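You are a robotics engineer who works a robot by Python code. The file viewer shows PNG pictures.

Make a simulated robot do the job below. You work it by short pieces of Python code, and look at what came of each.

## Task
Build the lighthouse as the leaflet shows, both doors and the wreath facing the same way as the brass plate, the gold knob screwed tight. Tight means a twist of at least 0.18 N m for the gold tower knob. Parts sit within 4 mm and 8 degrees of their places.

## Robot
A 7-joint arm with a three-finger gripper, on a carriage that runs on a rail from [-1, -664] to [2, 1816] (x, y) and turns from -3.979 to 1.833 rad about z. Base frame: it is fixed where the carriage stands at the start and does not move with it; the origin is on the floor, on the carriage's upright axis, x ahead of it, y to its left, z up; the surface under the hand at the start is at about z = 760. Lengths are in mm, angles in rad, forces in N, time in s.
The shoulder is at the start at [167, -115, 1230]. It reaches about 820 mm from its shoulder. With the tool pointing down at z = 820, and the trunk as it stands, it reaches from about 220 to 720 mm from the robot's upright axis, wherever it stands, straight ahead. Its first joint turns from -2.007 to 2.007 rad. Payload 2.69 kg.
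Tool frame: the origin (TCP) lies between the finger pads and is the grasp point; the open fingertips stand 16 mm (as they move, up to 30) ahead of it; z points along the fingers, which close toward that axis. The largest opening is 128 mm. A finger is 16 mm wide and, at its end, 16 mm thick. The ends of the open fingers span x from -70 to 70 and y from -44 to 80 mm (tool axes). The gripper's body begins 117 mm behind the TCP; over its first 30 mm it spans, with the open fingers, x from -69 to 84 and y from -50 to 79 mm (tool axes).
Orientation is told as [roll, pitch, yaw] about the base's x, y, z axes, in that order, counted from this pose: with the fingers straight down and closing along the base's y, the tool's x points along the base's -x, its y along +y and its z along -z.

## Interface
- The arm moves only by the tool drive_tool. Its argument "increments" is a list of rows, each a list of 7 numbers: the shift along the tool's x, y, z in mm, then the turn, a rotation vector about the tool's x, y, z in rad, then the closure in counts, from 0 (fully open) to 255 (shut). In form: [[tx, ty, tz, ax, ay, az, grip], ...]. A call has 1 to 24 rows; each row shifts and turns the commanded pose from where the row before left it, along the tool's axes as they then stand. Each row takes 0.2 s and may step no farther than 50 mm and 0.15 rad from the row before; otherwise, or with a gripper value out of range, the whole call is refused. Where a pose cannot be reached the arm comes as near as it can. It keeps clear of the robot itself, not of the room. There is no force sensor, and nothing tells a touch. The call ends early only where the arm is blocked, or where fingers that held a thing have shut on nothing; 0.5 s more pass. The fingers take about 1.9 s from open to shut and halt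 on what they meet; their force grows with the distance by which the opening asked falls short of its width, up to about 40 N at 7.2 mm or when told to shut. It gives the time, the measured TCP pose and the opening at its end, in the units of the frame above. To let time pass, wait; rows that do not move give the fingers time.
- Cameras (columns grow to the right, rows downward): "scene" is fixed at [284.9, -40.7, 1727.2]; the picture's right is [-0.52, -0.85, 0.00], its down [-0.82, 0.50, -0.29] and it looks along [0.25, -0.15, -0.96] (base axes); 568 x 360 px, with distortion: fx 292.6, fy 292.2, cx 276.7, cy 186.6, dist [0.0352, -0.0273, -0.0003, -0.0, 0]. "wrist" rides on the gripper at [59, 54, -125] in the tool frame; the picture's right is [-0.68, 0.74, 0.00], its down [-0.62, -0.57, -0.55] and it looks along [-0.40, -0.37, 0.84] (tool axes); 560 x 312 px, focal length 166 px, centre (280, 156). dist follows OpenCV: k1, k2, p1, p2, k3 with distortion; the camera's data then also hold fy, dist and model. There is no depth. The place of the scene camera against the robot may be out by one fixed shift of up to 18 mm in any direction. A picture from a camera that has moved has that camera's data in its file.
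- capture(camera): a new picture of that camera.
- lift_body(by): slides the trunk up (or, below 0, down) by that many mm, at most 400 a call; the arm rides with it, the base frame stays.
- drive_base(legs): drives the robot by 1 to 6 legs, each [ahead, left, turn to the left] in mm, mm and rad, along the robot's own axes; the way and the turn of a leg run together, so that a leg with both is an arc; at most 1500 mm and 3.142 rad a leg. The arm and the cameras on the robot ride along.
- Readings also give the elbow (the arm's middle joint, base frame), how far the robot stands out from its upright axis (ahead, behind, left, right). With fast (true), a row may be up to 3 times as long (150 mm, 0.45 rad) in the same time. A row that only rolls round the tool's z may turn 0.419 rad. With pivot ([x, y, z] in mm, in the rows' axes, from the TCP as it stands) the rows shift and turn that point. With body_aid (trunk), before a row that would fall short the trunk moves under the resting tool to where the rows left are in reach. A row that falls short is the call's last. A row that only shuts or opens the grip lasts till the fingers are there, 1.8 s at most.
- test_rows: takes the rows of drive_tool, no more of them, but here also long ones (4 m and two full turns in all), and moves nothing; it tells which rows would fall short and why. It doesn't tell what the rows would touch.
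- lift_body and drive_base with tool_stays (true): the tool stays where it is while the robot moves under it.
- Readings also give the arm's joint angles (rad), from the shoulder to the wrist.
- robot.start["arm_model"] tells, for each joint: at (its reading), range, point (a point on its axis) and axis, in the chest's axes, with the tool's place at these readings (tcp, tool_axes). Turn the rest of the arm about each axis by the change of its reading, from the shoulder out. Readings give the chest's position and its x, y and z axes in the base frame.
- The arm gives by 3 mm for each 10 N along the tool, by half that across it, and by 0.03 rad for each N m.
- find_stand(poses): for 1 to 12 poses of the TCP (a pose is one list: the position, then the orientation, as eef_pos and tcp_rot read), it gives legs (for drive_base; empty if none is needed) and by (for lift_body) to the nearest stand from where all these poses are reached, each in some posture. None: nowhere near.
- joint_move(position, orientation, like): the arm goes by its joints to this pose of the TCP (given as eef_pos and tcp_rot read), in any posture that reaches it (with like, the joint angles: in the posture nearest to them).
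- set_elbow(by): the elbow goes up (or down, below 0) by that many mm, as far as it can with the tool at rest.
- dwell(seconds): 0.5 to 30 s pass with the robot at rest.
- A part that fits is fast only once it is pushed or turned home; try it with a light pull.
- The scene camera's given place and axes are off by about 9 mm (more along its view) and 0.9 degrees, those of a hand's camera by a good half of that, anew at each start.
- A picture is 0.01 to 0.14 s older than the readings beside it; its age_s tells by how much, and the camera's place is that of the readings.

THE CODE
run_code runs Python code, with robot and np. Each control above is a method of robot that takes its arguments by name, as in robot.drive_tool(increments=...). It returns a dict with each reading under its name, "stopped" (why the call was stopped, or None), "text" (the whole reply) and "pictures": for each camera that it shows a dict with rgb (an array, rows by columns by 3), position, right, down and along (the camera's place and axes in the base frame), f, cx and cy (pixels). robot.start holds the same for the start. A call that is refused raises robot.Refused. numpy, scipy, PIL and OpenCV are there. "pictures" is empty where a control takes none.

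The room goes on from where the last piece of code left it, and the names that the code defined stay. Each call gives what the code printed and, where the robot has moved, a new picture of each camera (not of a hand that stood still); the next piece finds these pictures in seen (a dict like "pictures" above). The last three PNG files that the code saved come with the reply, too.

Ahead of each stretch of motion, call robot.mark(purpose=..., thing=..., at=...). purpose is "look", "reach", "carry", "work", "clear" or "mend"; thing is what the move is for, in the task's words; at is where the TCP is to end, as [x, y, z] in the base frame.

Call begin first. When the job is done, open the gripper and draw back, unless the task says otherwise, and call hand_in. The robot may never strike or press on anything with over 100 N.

Request:
begin()

```text
The code runs in /workdir/runs/start0.
clock: 0.0
eef_pos: [275.2, -419.1, 1052.0]
tcp_rot: [0.0, 0.0, 0.001]
grip_width: 128.0
joint angles: [0.822, 0.403, 0.436, 2.044, -0.199, 0.768, -1.426]
elbow: [218.3, -259.5, 1498.2]
trunk travel left (down, up): [-867.0, 123.0]
robot x, y, heading: [-2.0, -0.5, -0.002]
stands out: [356.0, 219.0, 2026.0, 874.0]
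chest position: [0.4, -0.2, 1249.7]
chest axes: [[1.0, 0.0, 0.0], [0.0, 1.0, 0.0], [0.0, 0.0, 1.0]]
at 0 s; pictures: scene, wrist
```

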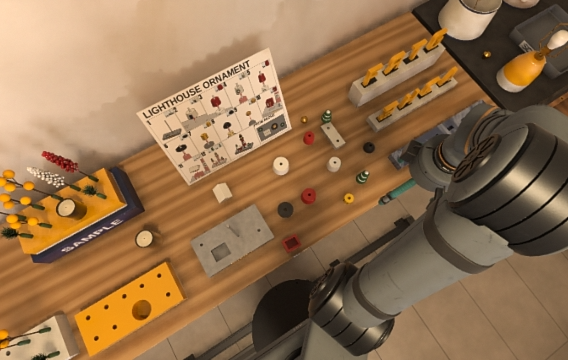

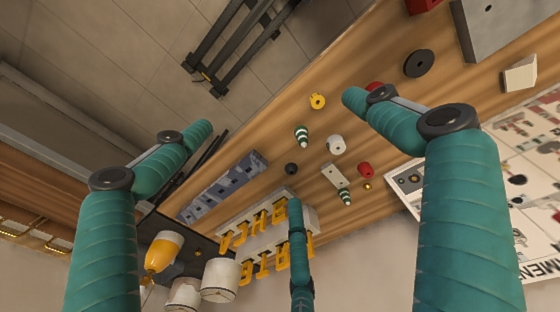

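```python
from PIL import Image
import cv2
print(robot.start.keys())
for k,v in robot.start.items():
    if k!='pictures': print(k,v)
for c,p in robot.start['pictures'].items():
    print(c,{k:v for k,v in p.items() if k!='rgb'})
s=robot.start['pictures']['scene']['rgb']
def zoom(img,box,k,name):
    x0,y0,x1,y1=box
    Image.fromarray(np.asarray(img,dtype=np.uint8)[y0:y1,x0:x1]).resize(((x1-x0)*k,(y1-y0)*k),Image.BICUBIC).save(name)
zoom(s,(125,40,305,195),7,'a.png')
zoom(s,(180,95,400,290),6,'b.png')
zoom(robot.start['pictures']['wrist']['rgb'],(0,0,560,312),3,'c.png')
```

```text
dict_keys(['stopped', 'text', 'clock', 'eef_pos', 'tcp_rot', 'grip_width', 'joint angles', 'elbow', 'trunk travel left (down, up)', 'robot x, y, heading', 'stands out', 'chest position', 'chest axes', 'pictures', 'arm_model'])
stopped None
text clock: 0.0
eef_pos: [275.2, -419.1, 1052.0]
tcp_rot: [0.0, 0.0, 0.001]
grip_width: 128.0
joint angles: [0.822, 0.403, 0.436, 2.044, -0.199, 0.768, -1.426]
elbow: [218.3, -259.5, 1498.2]
trunk travel left (down, up): [-867.0, 123.0]
robot x, y, heading: [-2.0, -0.5, -0.002]
stands out: [356.0, 219.0, 2026.0, 874.0]
chest position: [0.4, -0.2, 1249.7]
chest axes: [[1.0, 0.0, 0.0], [0.0, 1.0, 0.0], [0.0, 0.0, 1.0]]
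clock 0.0
eef_pos [275.2, -419.1, 1052.0]
tcp_rot [0.0, 0.0, 0.001]
grip_width 128.0
joint angles [0.822, 0.403, 0.436, 2.044, -0.199, 0.768, -1.426]
elbow [218.3, -259.5, 1498.2]
trunk travel left (down, up) [-867.0, 123.0]
robot x, y, heading [-2.0, -0.5, -0.002]
stands out [356.0, 219.0, 2026.0, 874.0]
chest position [0.4, -0.2, 1249.7]
chest axes [[1.0, 0.0, 0.0], [0.0, 1.0, 0.0], [0.0, 0.0, 1.0]]
arm_model {'at': [0.82292, 0.40387, 0.43651, 2.04413, -0.19949, 0.76829, -1.42611], 'range': [[-1.95477, 1.95477], [-2.35619, 2.35619], [-0.31416, 2.70526], [0.03491, 2.56563], [-2.86234, 2.86234], [-2.86234, 2.86234], [-3.00197, 3.00197]], 'point': [[60.0, 0.0, -100.0], [166.8, -115.1, -20.0], [166.8, -115.1, 0.0], [218.5, -259.4, 245.4], [243.3, -328.6, 208.1], [276.1, -420.1, 83.0], [276.1, -420.1, 13.0]], 'axis': [[0.0, 0.0, -1.0], [0.0, 0.0, -1.0], [0.9414, 0.3374, 0.0], [0.9414, 0.3374, 0.0], [0.2071, -0.5779, -0.7894], [0.8569, 0.1249, -0.5002], [0.0, 0.0001, -1.0]], 'slides': [False, False, False, False, False, False, False], 'tcp': [276.1, -420.1, -197.0], 'tool_axes': [[-1.0, 0.0001, 0.0], [0.0001, 1.0, 0.0001], [0.0, 0.0001, -1.0]]}
scene {'position': array([ 284.9,  -40.7, 1727.2]), 'right': array([-0.5234, -0.8521,  0.    ]), 'down': array([-0.8156,  0.501 , -0.2894]), 'along': array([ 0.2466, -0.1515, -0.9572]), 'f': 292.6, 'cx': 276.7, 'cy': 186.6, 'fy': 292.2, 'dist': array([ 0.0352, -0.0273, -0.0003, -0.    ,  0.    ]), 'model': 'radial', 'age_s': 0.03}
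wrist {'position': array([ 217.4, -365.8, 1176.3]), 'right': array([0.6766, 0.7363, 0.0012]), 'down': array([ 0.6151, -0.5662,  0.5486]), 'along': array([ 0.4047, -0.3705, -0.836 ]), 'f': 166.5, 'cx': 280.0, 'cy': 156.0, 'age_s': 0.043}
at 0 s; pictures: a.png, b.png, c.png
```

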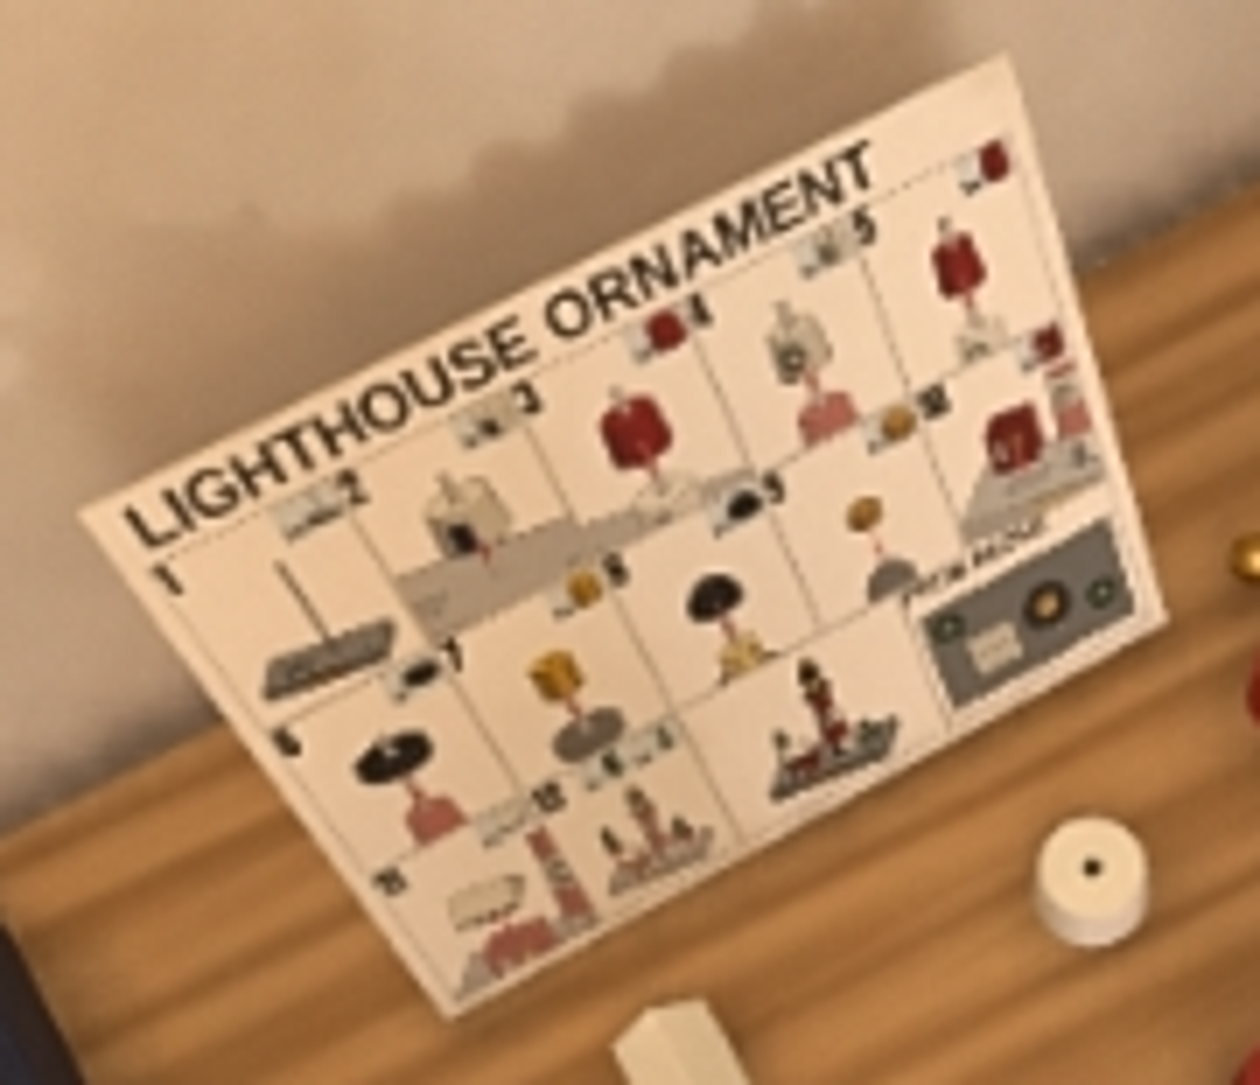

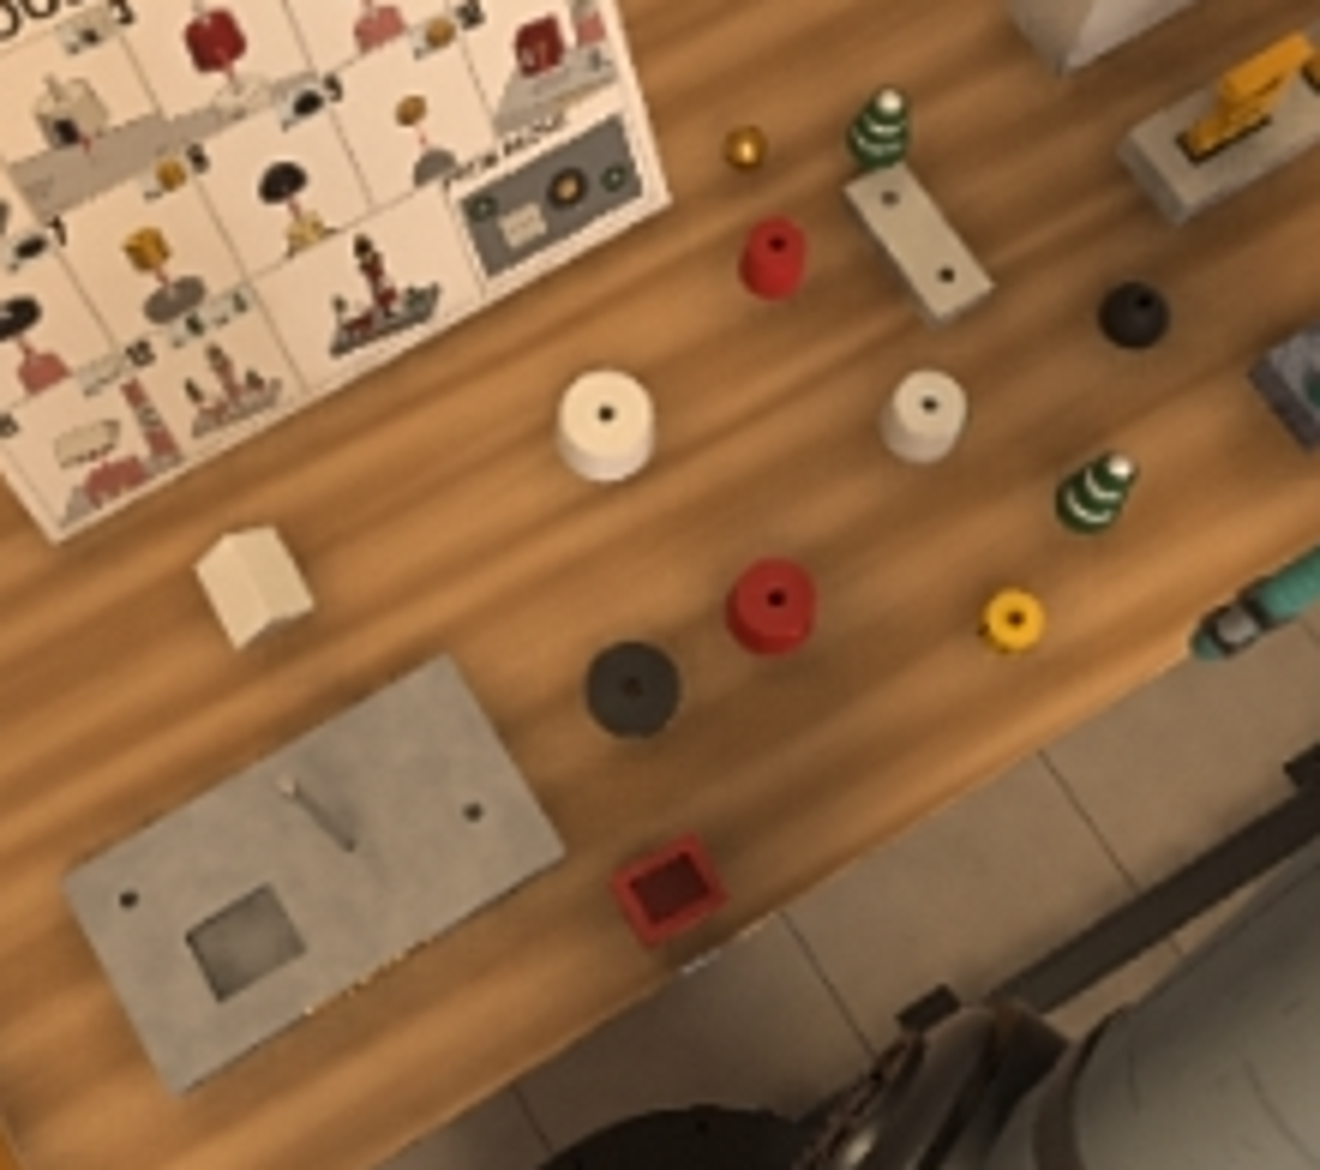

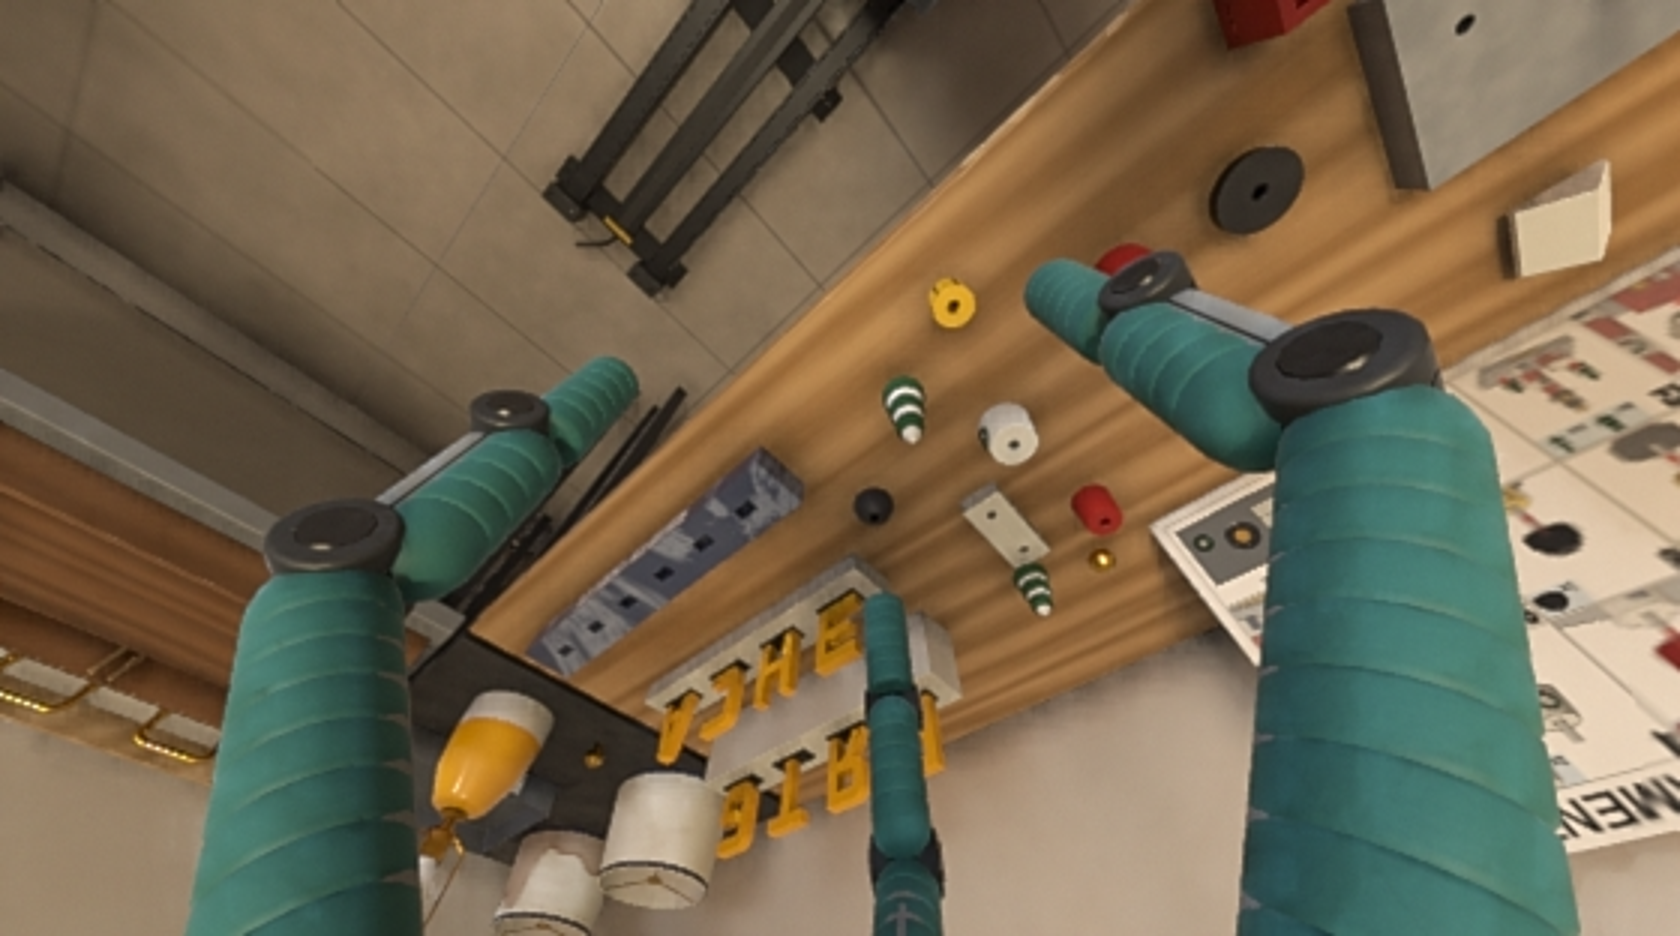

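```python
from scipy.spatial.transform import Rotation as Rot
def cap(cam,n=1):
    ps=[robot.capture(camera=cam)['pictures'][cam] for _ in range(n)]
    p=dict(ps[-1]); p['rgb']=np.mean([q['rgb'].astype(float) for q in ps],0).round().astype(np.uint8)
    return p
def proj(p,X):
    X=np.asarray(X,float); d=X-p['position']
    x=d@p['right']; y=d@p['down']; z=d@p['along']
    x=x/z;y=y/z
    if 'dist' in p:
        k1,k2,p1,p2,k3=p['dist']; r2=x*x+y*y; f=1+k1*r2+k2*r2*r2+k3*r2**3
        x,y=x*f+2*p1*x*y+p2*(r2+2*x*x), y*f+p1*(r2+2*y*y)+2*p2*x*y
    return np.stack([p['cx']+p['f']*x,p['cy']+p.get('fy',p['f'])*y],-1)
def ray(p,u,v):
    x=(u-p['cx'])/p['f']; y=(v-p['cy'])/p.get('fy',p['f'])
    if 'dist' in p:
        x,y=cv2.undistortPoints(np.array([[[x,y]]],float),np.eye(3),np.array(p['dist'],float))[0,0]
    d=p['along']+x*p['right']+y*p['down']; return d/np.linalg.norm(d)
def hit(p,u,v,z):
    d=ray(p,u,v); return p['position']+d*(z-p['position'][2])/d[2]
def tri(obs):
    A=np.zeros((3,3));b=np.zeros(3)
    for p,u,v in obs:
        d=ray(p,u,v);M=np.eye(3)-np.outer(d,d);A+=M;b+=M@p['position']
    X=np.linalg.solve(A,b)
    return X,[np.round(proj(p,X)-[u,v],1) for p,u,v in obs]
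def ortho(p,z,xr,yr,k,name=None,grid=50):
    # picture: up=+x, left=+y
    xs=np.arange(xr[1],xr[0],-1/k); ys=np.arange(yr[1],yr[0],-1/k)
    X,Y=np.meshgrid(xs,ys,indexing='ij'); P=np.stack([X,Y,np.full_like(X,z)],-1)
    uv=proj(p,P).astype(np.float32)
    im=cv2.remap(p['rgb'],uv[...,0],uv[...,1],cv2.INTER_CUBIC)
    im=np.ascontiguousarray(im)
    if grid:
        for x in range(int(np.ceil(xr[0]/grid))*grid,int(xr[1])+1,grid):
            r=int((xr[1]-x)*k); cv2.line(im,(0,r),(12,r),(0,255,255),1); cv2.putText(im,str(x),(14,r+4),0,0.4,(0,255,255),1)
            for y in range(int(np.ceil(yr[0]/grid))*grid,int(yr[1])+1,grid):
                c=int((yr[1]-y)*k); cv2.circle(im,(c,r),1,(0,255,255),-1)
        for y in range(int(np.ceil(yr[0]/grid))*grid,int(yr[1])+1,grid):
            c=int((yr[1]-y)*k); cv2.putText(im,str(y),(c-12,12),0,0.4,(0,255,255),1)
    if name: Image.fromarray(im).save(name)
    return im
np.set_printoptions(precision=3,suppress=True,linewidth=150)
S0=cap('scene',8); W0=cap('wrist',8)
print(robot.capture(camera='scene')['text'])
src=np.float32([[125+78/7,40+512/7],[125+1005/7,40+50/7],[125+1168/7,40+620/7],[125+450/7,40+1022/7]])-0.5
H=cv2.getPerspectiveTransform(src,np.float32([[0,0],[1400,0],[1400,1000],[0,1000]]))
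Image.fromarray(cv2.warpPerspective(S0['rgb'],H,(1400,1000),flags=cv2.INTER_LANCZOS4)).save('a.png')
ortho(S0,760,(230,750),(-560,250),2,'b.png')
for nm,a,b in [('yellow',(1015,618),(953,306)),('wh2',(929,404),(1014,444)),('red2',(777,243),(1105,522)),('cap',(1145,301),(874,518)),('disc',(632,686),(1260,190)),('hole1',(473,811),(1465,23)),('tree1',(1121,465),(911,436)),('tree2',(892,99),(1044,610)),('knob',(745,147),(1102,559)),('bl1',(946,274),(992,515)),('bl2',(889,197),(1024,549)),('corner',(445,655),(1430,188))]:
    print(nm,tri([(S0,180+a[0]/6-.5,95+a[1]/6-.5),(W0,b[0]/3-.5,b[1]/3-.5)]))
```

```text
taken
yellow (array([ 367.714, -377.963,  760.686]), [array([-0.2,  1.8]), array([0. , 2.6])])
wh2 (array([ 500.968, -407.955,  774.897]), [array([-0.2,  0.5]), array([-0.2,  0.7])])
red2 (array([ 629.643, -386.53 ,  788.268]), [array([ 0., -0.]), array([ 0., -0.])])
cap (array([ 495.078, -571.02 ,  748.029]), [array([ 0.3, -0.3]), array([ 0.2, -0.3])])
disc (array([ 444.352, -170.456,  774.899]), [array([0., 2.]), array([-0.3,  3.5])])
hole1 (array([427.796, -60.633, 790.522]), [array([0.3, 2.1]), array([-0.6,  4.7])])
tree1 (array([ 407.627, -462.113,  814.888]), [array([-0.2,  0.3]), array([-0.1,  0.4])])
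tree2 (array([ 660.575, -484.499,  820.799]), [array([ 0.4, -0.4]), array([ 0.3, -0.5])])
knob (array([ 703.711, -414.958,  763.116]), [array([ 0., -0.]), array([ 0., -0.])])
bl1 (array([ 569.076, -471.83 ,  760.637]), [array([-0.,  0.]), array([-0.,  0.])])
bl2 (array([ 628.185, -470.253,  765.898]), [array([ 0.1, -0.1]), array([ 0.1, -0.2])])
corner (array([511.942, -91.182, 788.891]), [array([-0. ,  1.5]), array([-0.5,  2.7])])
at 0 s; pictures: a.png, b.png
```

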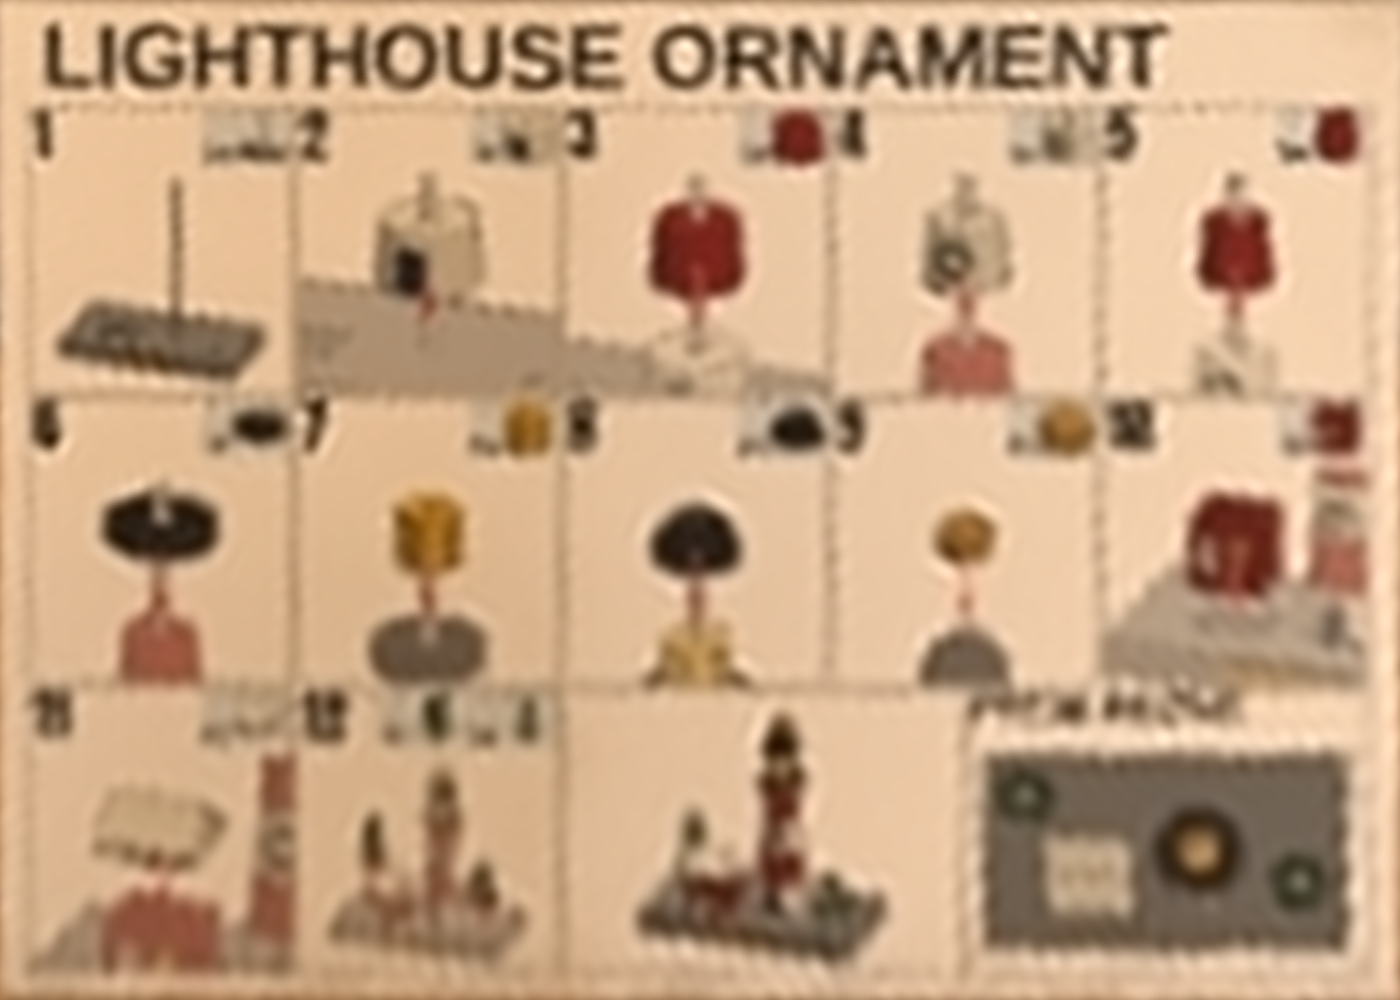

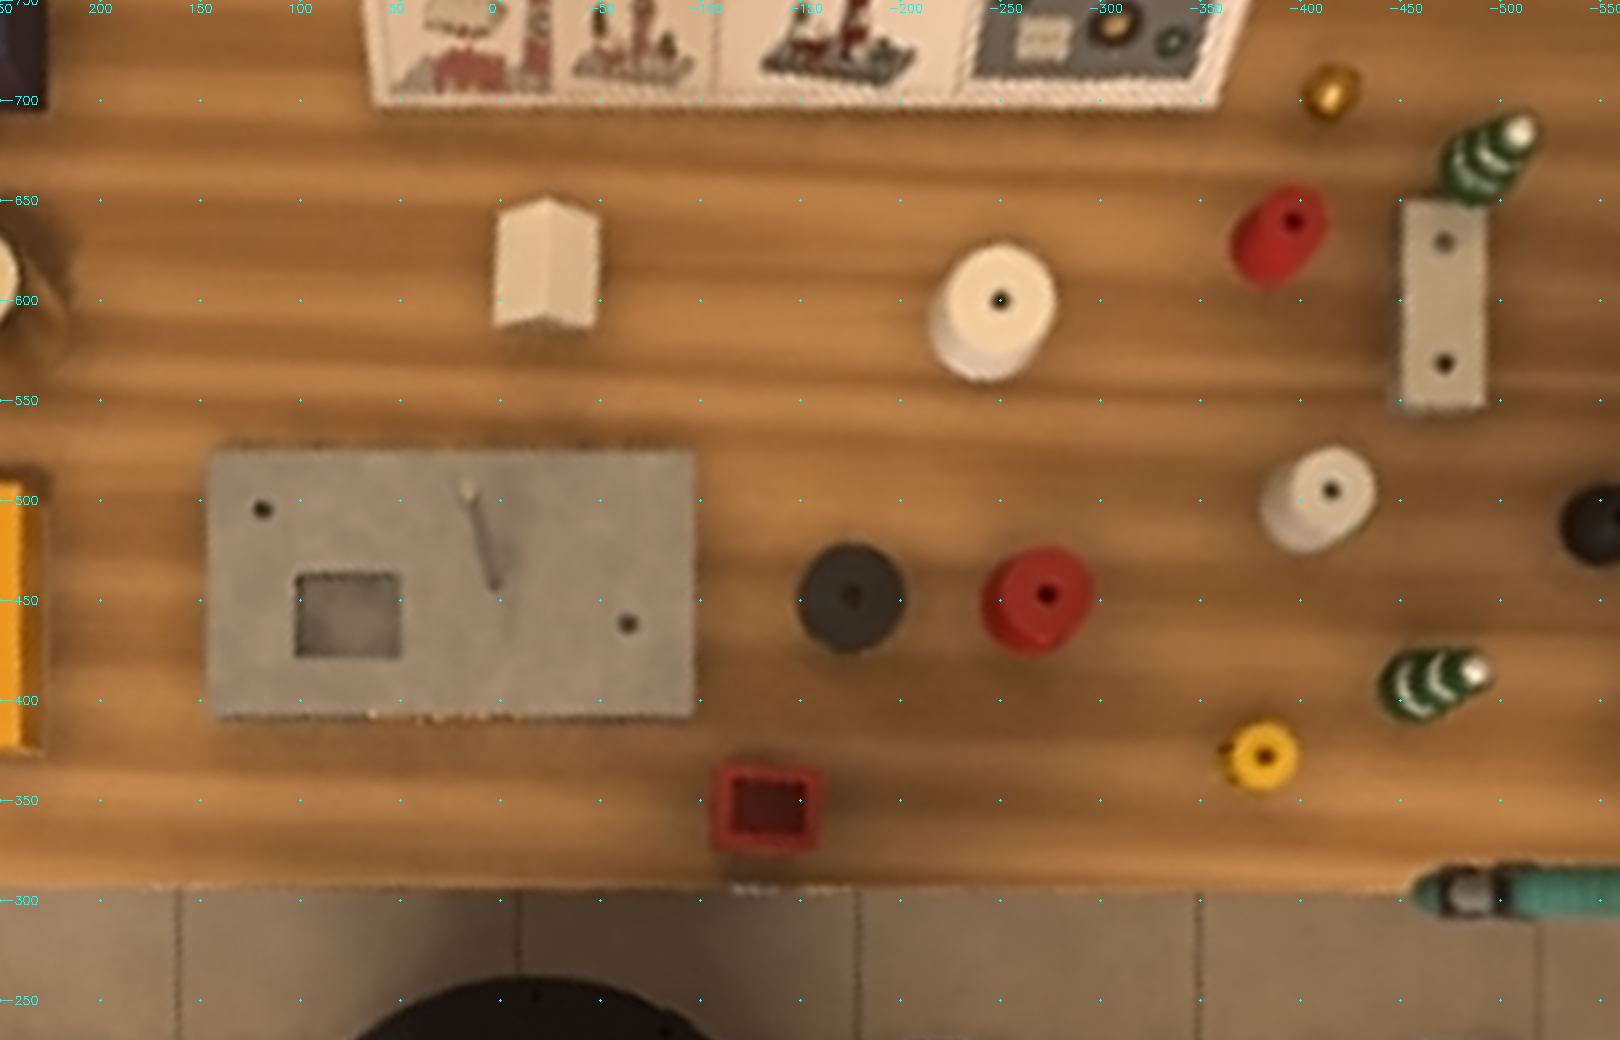

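```python
def crop(p,X,half,k):
    u,v=proj(p,X) if len(X)==3 else X
    M=np.array([[k,0,-(u-half)*k],[0,k,-(v-half)*k]],float)
    return cv2.warpAffine(p['rgb'],M,(int(2*half*k),int(2*half*k)),flags=cv2.INTER_LANCZOS4)
def tile(ims,nc,name):
    while len(ims)%nc: ims.append(np.zeros_like(ims[0]))
    Image.fromarray(np.vstack([np.hstack(ims[i:i+nc]) for i in range(0,len(ims),nc)])).save(name)
P={'w1':(589,-240,780),'r1':(446,-266,780),'w2':(495,-402,780),'r2':(625,-382,780),'disc':(450,-175,763),'lant':(370,-375,772),'cap':(488,-550,768),'knob':(700,-412,770),'house':(344,-130,780),'roof':(613,-23,770),'t1':(405,-458,790),'t2':(659,-481,790)}
tile([crop(S0,P[k],14,14) for k in P],4,'a.png')
tile([crop(W0,P[k],20,10) for k in P],4,'b.png')
poses=[[589,-240,790,0,0,1.5],[452,2,1070,0,0,0.7],[703,-415,785,0,0,0.7],[659,-481,790,0,0,0.7],[488,-550,785,0,0,0.5],[344,-130,790,0,0,-1.57],[613,-23,785,0,0,0],[490,115,820,0,0,0.7],[370,-375,785,0,0,0.7],[440,73,810,0,0,1.57]]
print(robot.find_stand(poses=poses)['text'])
for q in poses: print(q,robot.find_stand(poses=[q])['text'])
```

```text
legs: None
by: None
[589, -240, 790, 0, 0, 1.5] legs: [[-0.1, -76.2, 0.0]]
by: -100.0
[452, 2, 1070, 0, 0, 0.7] legs: []
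by: 0.0
[703, -415, 785, 0, 0, 0.7] legs: [[-0.4, -301.2, 0.0], [0.0, 0.0, 0.262]]
by: -200.0
[659, -481, 790, 0, 0, 0.7] legs: [[-0.5, -376.2, 0.0], [0.0, 0.0, 0.262]]
by: -100.0
[488, -550, 785, 0, 0, 0.5] legs: [[-0.2, -150.0, 0.0]]
by: -100.0
[344, -130, 790, 0, 0, -1.57] legs: []
by: 0.0
[613, -23, 785, 0, 0, 0] legs: [[0.0, 0.0, 0.262]]
by: -100.0
[490, 115, 820, 0, 0, 0.7] legs: []
by: 0.0
[370, -375, 785, 0, 0, 0.7] legs: []
by: 0.0
[440, 73, 810, 0, 0, 1.57] legs: []
by: 0.0
at 0 s; pictures: scene, wrist, a.png, b.png
```

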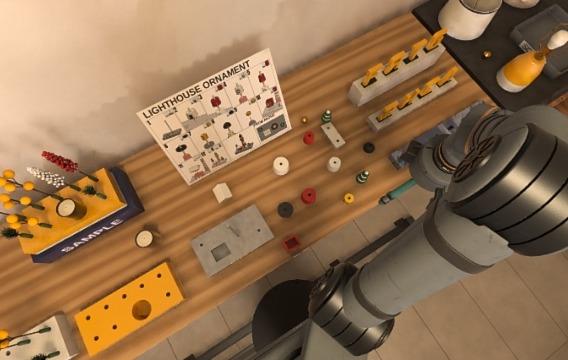

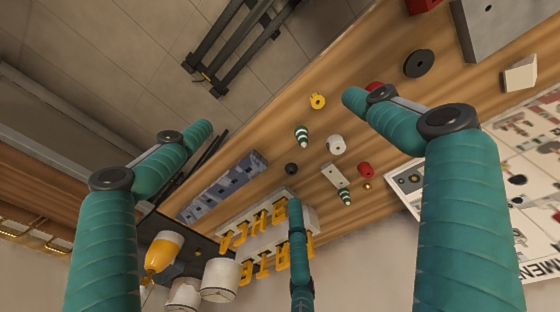

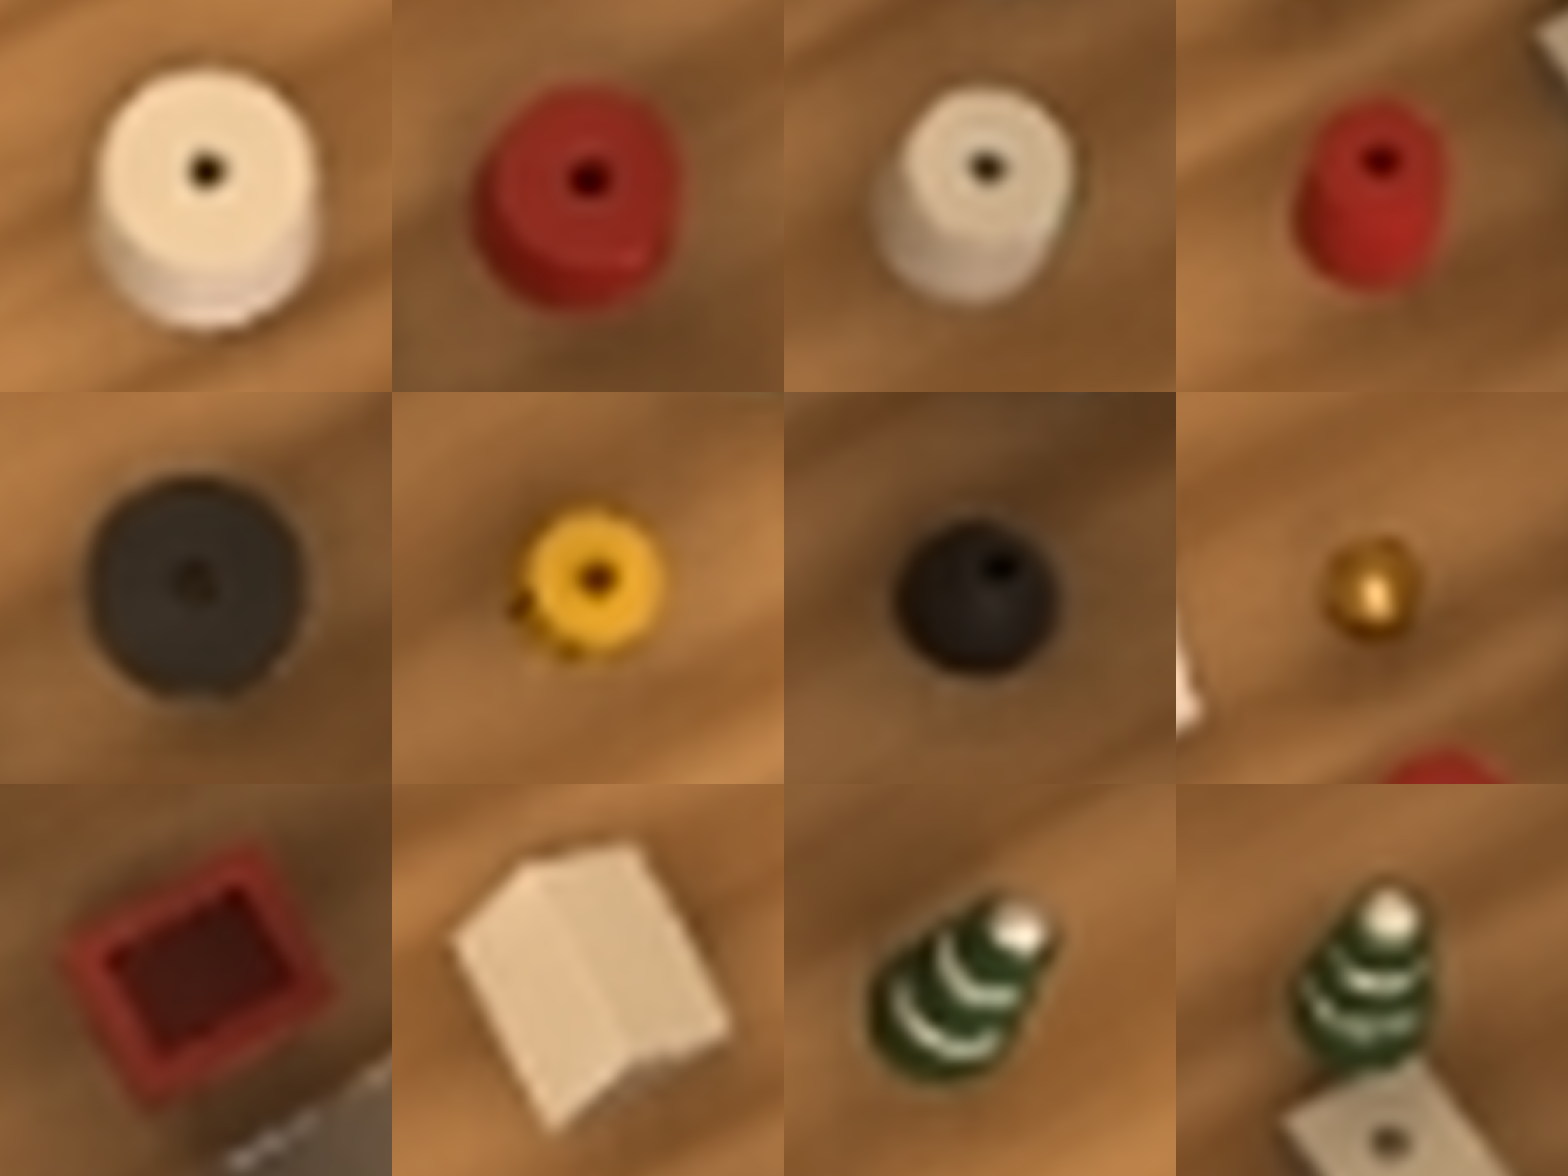

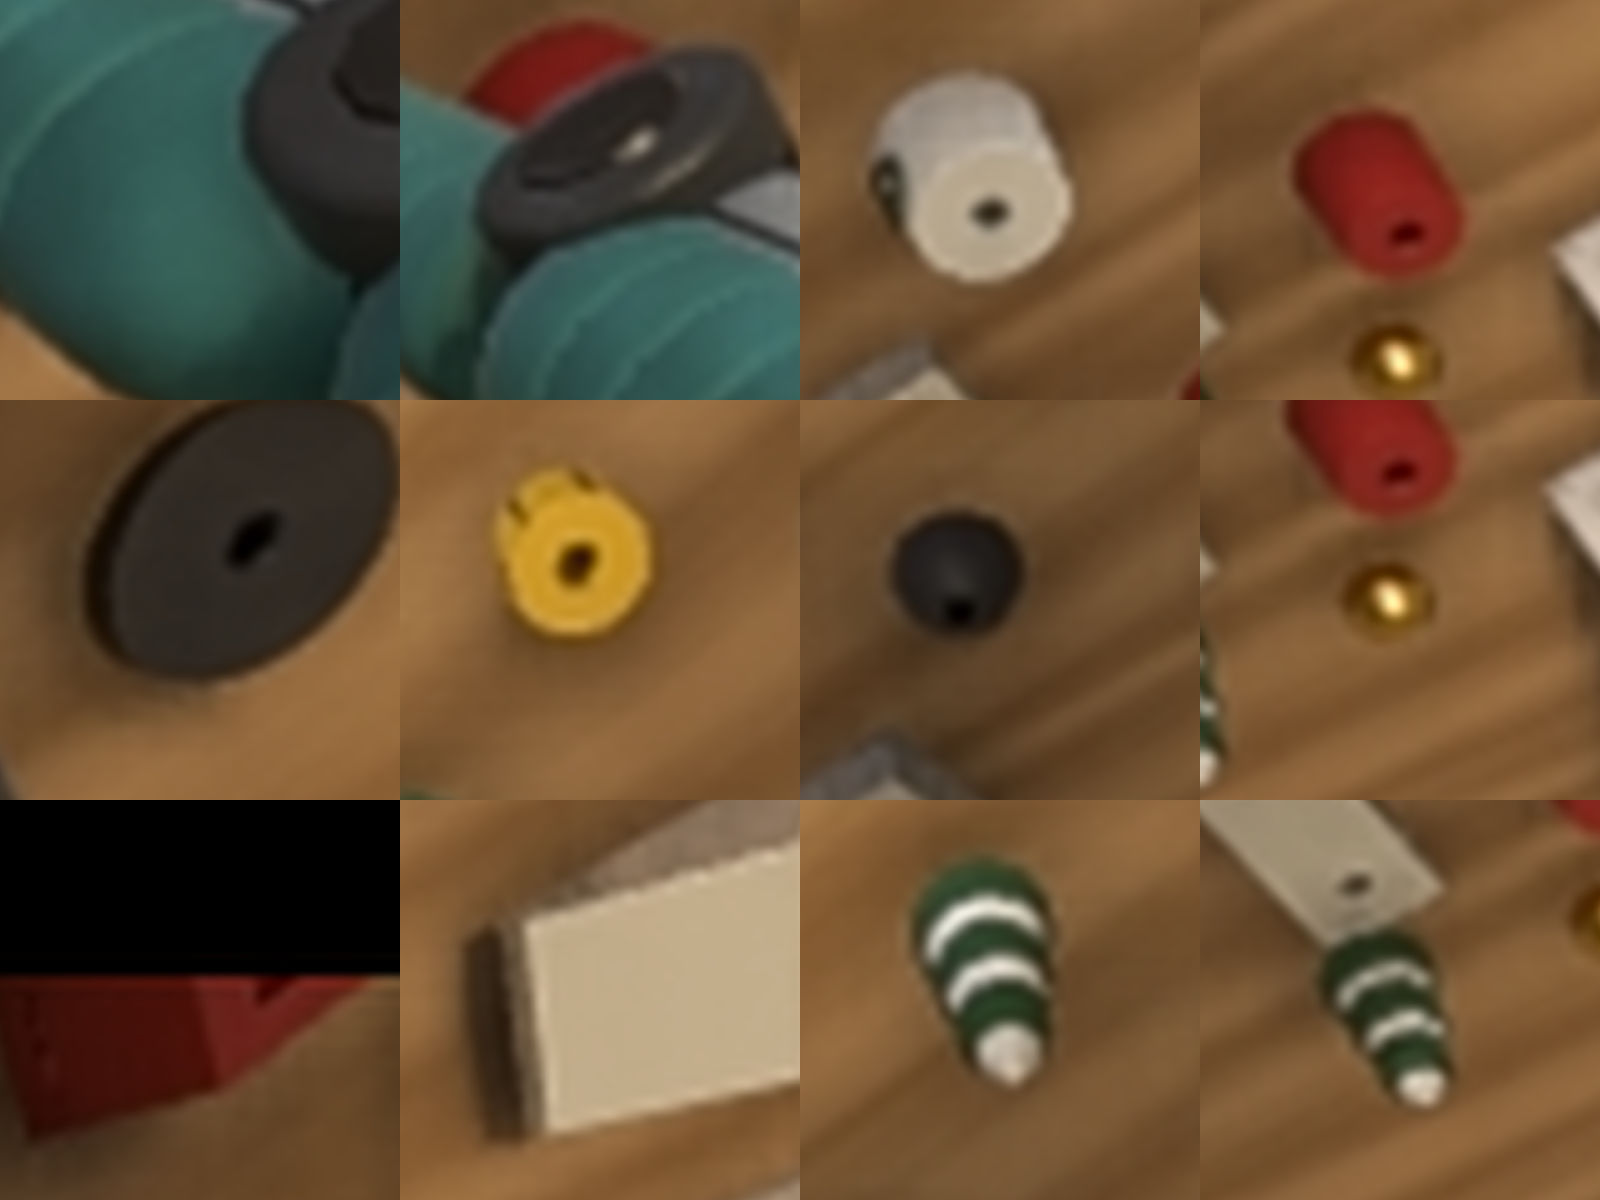

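```python
from scipy.optimize import least_squares
AM=robot.start['arm_model']; Q0=np.array(AM['at']); QR=np.array(AM['range'])
AP=np.array(AM['point']); AX=np.array(AM['axis']); AX/=np.linalg.norm(AX,axis=1)[:,None]
R0=np.diag([-1.,1,-1])
def rv(v): return cv2.Rodrigues(np.asarray(v,float))[0]
def Rz(a): return rv([0,0,a])
def Rt(rpy): return Rot.from_euler('xyz',rpy).as_matrix()@R0
def rpy(R): return Rot.from_matrix(R@R0.T).as_euler('xyz')
def Ry(deg): return Rz(np.radians(deg))@R0
def fk(q,chest=(0,0,1249.7),hd=0,allp=False):
    R=Rz(hd); t=np.array(chest,float); pts=[]
    for i in range(7):
        pts.append(R@AP[i]+t)
        Ri=rv(AX[i]*(q[i]-Q0[i])); t=t+R@(AP[i]-Ri@AP[i]); R=R@Ri
    o=(R@np.array(AM['tcp'])+t, R@np.array(AM['tool_axes']).T)
    return o+(pts,) if allp else o
def ik(p,R,chest,hd,q0=Q0):
    def f(q):
        a,b=fk(q,chest,hd); return np.r_[a-p,200*Rot.from_matrix(b@R.T).as_rotvec(),0.3*(q-q0)]
    s=least_squares(f,np.clip(q0,QR[:,0]+.06,QR[:,1]-.06),bounds=(QR[:,0]+.05,QR[:,1]-.05),max_nfev=60)
    return s.x,np.linalg.norm(s.fun[:6])
print([np.linalg.norm(AP[i+1]-AP[i]) for i in range(6)])
T={'w1':(589,-240,790,90),'rodtop':(452,2,1070,45),'rodlow':(452,2,850,45),'knob':(703,-415,790,45),'t2':(659,-481,800,45),'cap':(488,-550,790,45),'house':(344,-130,790,0),'roof':(613,-23,790,0),'h2':(490,115,830,45),'lant':(370,-375,790,45)}
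for y,hd,dz in [(0,0,-100),(-150,0,-100),(-200,0,-150),(-200,0,-200),(-250,0,-150),(-250,0,-200)]:
    print(y,hd,dz)
    for k,v in T.items():
        q,e=ik(np.array(v[:3]),Ry(v[3]),(0,y,1249.7+dz),hd); print('   ',k,q.round(2),round(e,1))
```

```text
[np.float64(176.22216092194535), np.float64(20.0), np.float64(289.3381067194572), np.float64(82.4316080153724), np.float64(158.42379871723818), np.float64(70.0)]
0 0 -100
    w1 [ 0.45 -0.04  1.1   1.49 -0.17  0.64 -2.15] 0.0
    rodtop [-0.02  0.02 -0.06  2.17 -0.34  1.22 -1.13] 0.0
    rodlow [-0.05  0.07  0.62  2.5  -0.01  0.02 -0.81] 0.0
    knob [ 0.57 -0.    1.6   0.27 -0.34  1.24 -1.7 ] 52.6
    t2 [ 0.68 -0.    1.59  0.27 -0.35  1.26 -1.81] 53.4
    cap [ 0.91 -0.    1.6   0.27 -0.42  1.45 -2.11] 12.2
    house [-0.28  1.2   0.89  2.52  0.08 -0.3  -0.84] 0.0
    roof [-0.04  0.12  1.04  1.66 -0.13  0.52 -0.21] 0.0
    h2 [-0.26  0.01  0.75  2.25 -0.04  0.16 -0.57] 0.0
    lant [ 0.71  0.24  0.94  2.01 -0.06  0.23 -1.8 ] 0.0
-150 0 -100
    w1 [ 0.24 -0.1   1.01  1.76 -0.11  0.44 -1.82] 0.0
    rodtop [-0.33 -0.07  0.03  2.06 -0.34  1.23 -0.73] 0.0
    rodlow [-0.37  0.    0.65  2.38 -0.03  0.13 -0.45] 0.0
    knob [ 0.39 -0.    1.6   0.27 -0.42  1.45 -1.59] 11.3
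    t2 [ 0.5  -0.    1.58  0.27 -0.44  1.51 -1.73] 4.1
    cap [ 0.66  0.12  1.11  1.45 -0.17  0.67 -1.74] 0.0
    house [-0.94  1.45  0.89  2.52  0.08 -0.3  -0.43] 0.0
    roof [-0.25  0.03  1.07  1.58 -0.15  0.58  0.07] 0.0
    h2 [-0.45 -0.15  0.83  1.96 -0.1   0.41 -0.29] 0.0
    lant [ 0.41  0.37  0.88  2.46  0.06 -0.23 -1.5 ] 0.0
-200 0 -150
    w1 [ 0.17 -0.13  0.85  1.83 -0.14  0.54 -1.74] 0.0
    rodtop [-0.39 -0.13  0.06  1.81 -0.44  1.52 -0.71] 0.0
    rodlow [-0.44 -0.06  0.5   2.28 -0.11  0.42 -0.4 ] 0.0
    knob [ 0.32 -0.    1.41  0.49 -0.43  1.47 -1.53] 0.0
    t2 [ 0.43  0.02  1.24  0.83 -0.35  1.27 -1.58] 0.0
    cap [ 0.59  0.13  0.9   1.7  -0.16  0.63 -1.67] 0.0
    house [ 0.73 -1.53  0.67  2.47  1.02 -0.   -0.21] 0.0
    roof [-0.31 -0.    0.96  1.54 -0.19  0.75  0.12] 0.0
    h2 [-0.5  -0.19  0.75  1.81 -0.17  0.67 -0.27] 0.0
    lant [ 0.01  0.83  0.66  2.52  0.01 -0.04 -1.62] 0.0
-200 0 -200
    w1 [ 0.17 -0.13  0.72  1.83 -0.18  0.69 -1.78] 0.0
    rodtop [-0.38 -0.14  0.05  1.6  -0.56  1.79 -0.82] 0.0
    rodlow [-0.43 -0.07  0.34  2.23 -0.17  0.65 -0.45] 0.0
    knob [ 0.32 -0.    1.3   0.51 -0.47  1.59 -1.58] 0.0
    t2 [ 0.43  0.01  1.14  0.82 -0.4   1.39 -1.62] 0.0
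    cap [ 0.6   0.12  0.77  1.71 -0.2   0.77 -1.71] 0.0
    house [-1.15  1.47  0.45  2.52 -0.05  0.2  -0.37] 0.0
    roof [-0.3  -0.01  0.84  1.54 -0.23  0.89  0.08] 0.0
    h2 [-0.5  -0.19  0.63  1.79 -0.22  0.84 -0.32] 0.0
    lant [ 0.    0.85  0.45  2.52 -0.05  0.2  -1.69] 0.0
-250 0 -150
    w1 [ 0.09 -0.16  0.85  1.83 -0.14  0.53 -1.64] 0.0
    rodtop [-0.46 -0.16  0.15  1.7  -0.45  1.55 -0.61] 0.0
    rodlow [-0.49 -0.12  0.55  2.16 -0.13  0.5  -0.3 ] 0.0
    knob [ 0.25 -0.    1.28  0.79 -0.35  1.27 -1.39] 0.0
    t2 [ 0.36  0.02  1.14  1.06 -0.3   1.11 -1.46] 0.0
    cap [ 0.52  0.14  0.83  1.87 -0.13  0.5  -1.57] 0.0
    house [-1.28  1.41  0.67  2.47  0.55 -0.   -0.68] 0.0
    roof [-0.36 -0.03  1.01  1.42 -0.22  0.83  0.18] 0.0
    h2 [-0.55 -0.21  0.83  1.63 -0.21  0.8  -0.23] 0.0
    lant [-0.35  1.18  0.67  2.47 -0.2   0.   -1.42] 0.0
-250 0 -200
    w1 [ 0.09 -0.16  0.71  1.84 -0.18  0.69 -1.68] 0.0
    rodtop [-0.46 -0.17  0.14  1.49 -0.58  1.83 -0.73] 0.0
    rodlow [-0.49 -0.13  0.41  2.12 -0.19  0.72 -0.36] 0.0
    knob [ 0.26 -0.01  1.17  0.8  -0.39  1.39 -1.43] 0.0
    t2 [ 0.36  0.01  1.04  1.05 -0.34  1.24 -1.5 ] 0.0
    cap [ 0.52  0.12  0.7   1.88 -0.17  0.66 -1.6 ] 0.0
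    house [ 0.42 -1.34  0.45  2.52 -0.05  0.2   0.87] 0.0
    roof [-0.36 -0.04  0.89  1.42 -0.26  0.96  0.14] 0.0
    h2 [-0.55 -0.21  0.72  1.6  -0.25  0.96 -0.28] 0.0
    lant [-0.28  1.1   0.45  2.52 -0.05  0.2  -1.65] 0.0
at 0 s; pictures: none, as the robot has not moved
```

```python
CMD=np.array([276.1,-420.1,1053.0,0,0,0]); GRIP=0   # x,y,z,yaw(deg),tilt about x, about y (deg)
LOG=[]
def Rs(s): return rv(np.radians([s[4],s[5],0]))@Ry(s[3])
def dense(wps,rad):
    pts=[np.array(CMD)]
    for w in wps:
        s=pts[-1].copy(); s[:len(w)]=w; pts.append(s)
    out=[pts[0]]; cur=pts[0]
    for i in range(1,len(pts)):
        if i<len(pts)-1:
            a,b,c=pts[i-1],pts[i],pts[i+1]
            la=np.linalg.norm((b-a)[:3])+1e-6; lc=np.linalg.norm((c-b)[:3])+1e-6
            r=rad[i-1] if hasattr(rad,'__len__') else rad
            p0=b+(a-b)*min(r/la,0.5 if i>1 else 0.9); p2=b+(c-b)*min(r/lc,0.5 if i<len(pts)-2 else 0.9)
            out+=[cur+(p0-cur)*t for t in np.linspace(0,1,60)[1:]]
            out+=[(1-t)**2*p0+2*t*(1-t)*b+t*t*p2 for t in np.linspace(0,1,60)[1:]]; cur=p2
        else: out+=[cur+(pts[i]-cur)*t for t in np.linspace(0,1,60)[1:]]
    return np.array(out)
def plan(wps,grip=None,v=45,w=0.14,rad=60,gspan=(0,1)):
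    D=dense(wps,rad); d=np.diff(D,axis=0)
    c=np.maximum(np.linalg.norm(d[:,:3],axis=1)/v,np.radians(np.linalg.norm(d[:,3:],axis=1))/w)+1e-9
    s=np.r_[0,np.cumsum(c)]; L=s[-1]
    n=1
    while True:
        k=np.arange(n); sp=np.minimum(1,np.minimum((k+1)/2.5,(n-k)/3.0))
        if sp.sum()>=L: break
        n+=1
    u=np.cumsum(sp)/sp.sum()*L
    St=np.stack([np.interp(u,s,D[:,j]) for j in range(6)],1)
    g=GRIP if grip is None else grip
    f=np.clip(((np.arange(n)+1)/n-gspan[0])/(gspan[1]-gspan[0]),0,1)
    return St,GRIP+(g-GRIP)*f
def torows(St,G,start=None):
    rows=[]; prev=CMD if start is None else start
    for s,g in zip(St,G):
        Rp=Rs(prev); rows.append([*map(float,Rp.T@(s[:3]-prev[:3])),*map(float,Rot.from_matrix(Rp.T@Rs(s)).as_rotvec()),int(round(g))]); prev=s
    return rows
def show(r):
    print('t',r['clock'],'pos',r['eef_pos'],'rot',r['tcp_rot'],'grip',r['grip_width'],'q',r['joint angles'],'stopped',r['stopped'])
    print('   cmd',CMD,'err',np.array(r['eef_pos'])-CMD[:3],Rot.from_matrix(Rt(r['tcp_rot'])@Rs(CMD).T).as_rotvec(),'chest',r['chest position'],r['robot x, y, heading'])
def run(St,G):
    global CMD,GRIP,LAST
    for i in range(0,len(St),24):
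        rows=torows(St[i:i+24],G[i:i+24])
        r=robot.drive_tool(increments=rows); LAST=r
        CMD=np.array(St[i:i+24][-1]); GRIP=rows[-1][6]
        if r['stopped']: print(r['text']); break
    show(r); return r
def go(wps,**k): return run(*plan(wps,**k))
def test(wps,**k):
    St,G=plan(wps,**k); n=len(St)
    idx=np.unique(np.linspace(0,n-1,min(n,24)).round().astype(int))
    print(n,'rows:',robot.test_rows(increments=torows(St[idx],G[idx]))['text'])
V={}
def snap(name,n=6,k=3):
    p=cap('wrist',n); p['read']={a:b for a,b in LAST.items() if a not in('pictures','text')}; p['cmd']=CMD.copy(); V[name]=p
    if k: zoom(p['rgb'],(0,0,560,312),k,'w.png')
    return p
LAST=robot.start
W0['read']={a:b for a,b in LAST.items() if a not in('pictures','text')}; W0['cmd']=CMD.copy(); V['v0']=W0
def camR(p): return np.stack([p['right'],p['down'],p['along']],1)
RC=Rs(CMD).T@camR(W0); TC=Rs(CMD).T@(W0['position']-CMD[:3]); print(RC,TC)
def virt(s):
    s=np.r_[s,np.zeros(6-len(s))]; R=Rs(s)@RC
    return dict(position=s[:3]+Rs(s)@TC,right=R[:,0],down=R[:,1],along=R[:,2],f=166.5,cx=280,cy=156)
for s in [(500,-340,1052,0),(500,-340,1052,20),(520,-320,1052,30),(540,-300,1052,20),(540,-300,1052,0)]:
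    print(s,proj(virt(s),P['w1']),proj(virt(s),(452,2,987)),proj(virt(s),P['house']))
for (u,v),y in zip(src[:2],(62,-358)):
    d=ray(S0,u,v); print(S0['position']+d*(y-S0['position'][1])/d[1])
test([(520,-320,1052,20)])
```

```text
[[-0.677 -0.615 -0.405]
 [ 0.736 -0.566 -0.37 ]
 [-0.001 -0.549  0.836]] [  58.7   54.3 -123.3]
(500, -340, 1052, 0) [339.367  88.258] [ 940.633 -627.701] [ 314.479 -104.278]
(500, -340, 1052, 20) [332.547 108.577] [ 749.712 -134.362] [368.323 -67.989]
(520, -320, 1052, 30) [318.272 111.107] [672.86  -42.146] [374.622 -56.261]
(540, -300, 1052, 20) [311.643  99.366] [ 716.272 -203.463] [336.331 -91.641]
(540, -300, 1052, 0) [314.286  87.133] [ 782.492 -653.687] [ 274.129 -107.216]
[ 838.143   62.    1029.68 ]
[ 850.083 -358.    1014.44 ]
8 rows: every row is in reach
at 0 s; pictures: scene, wrist
```

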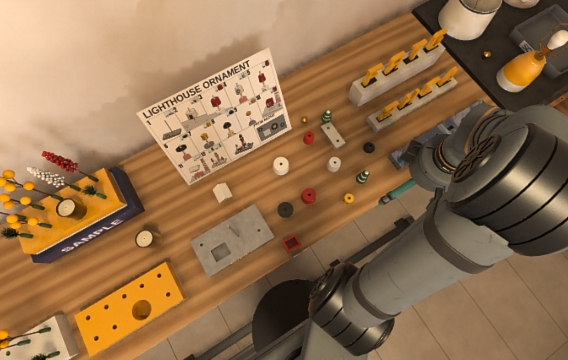

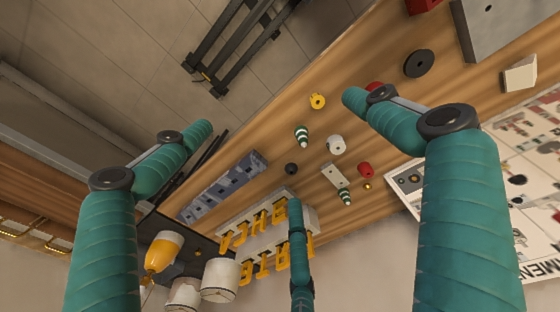

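```python
robot.mark(purpose="reach",thing="white tower ring with the door",at=[589,-240,815])
go([(530,-320,1052,30)])
p=snap('v1'); print(p['position'],Rs(CMD).T@(p['position']-CMD[:3]),Rot.from_matrix(camR(p)@(Rs(CMD)@RC).T).as_rotvec())
Image.fromarray(crop(p,P['w1'],25,16)).save('a.png')
```

```text
t 2.2 pos [529.0, -320.6, 1051.3] rot [-0.001, 0.002, 0.524] grip 128.0 q [0.529, 0.094, 0.682, 1.564, -0.283, 1.045, -1.426] stopped None
   cmd [ 530. -320. 1052.   30.    0.    0.] err [-1.  -0.6 -0.7] [-0.002  0.001  0.   ] chest [0.2, -0.2, 1249.7] [-2.0, -0.5, -0.002]
[ 452.2 -301.8 1176.2] [  58.277   54.662 -124.2  ] [-0.004  0.001  0.002]
at 2 s; pictures: scene, wrist, w.png, a.png
```

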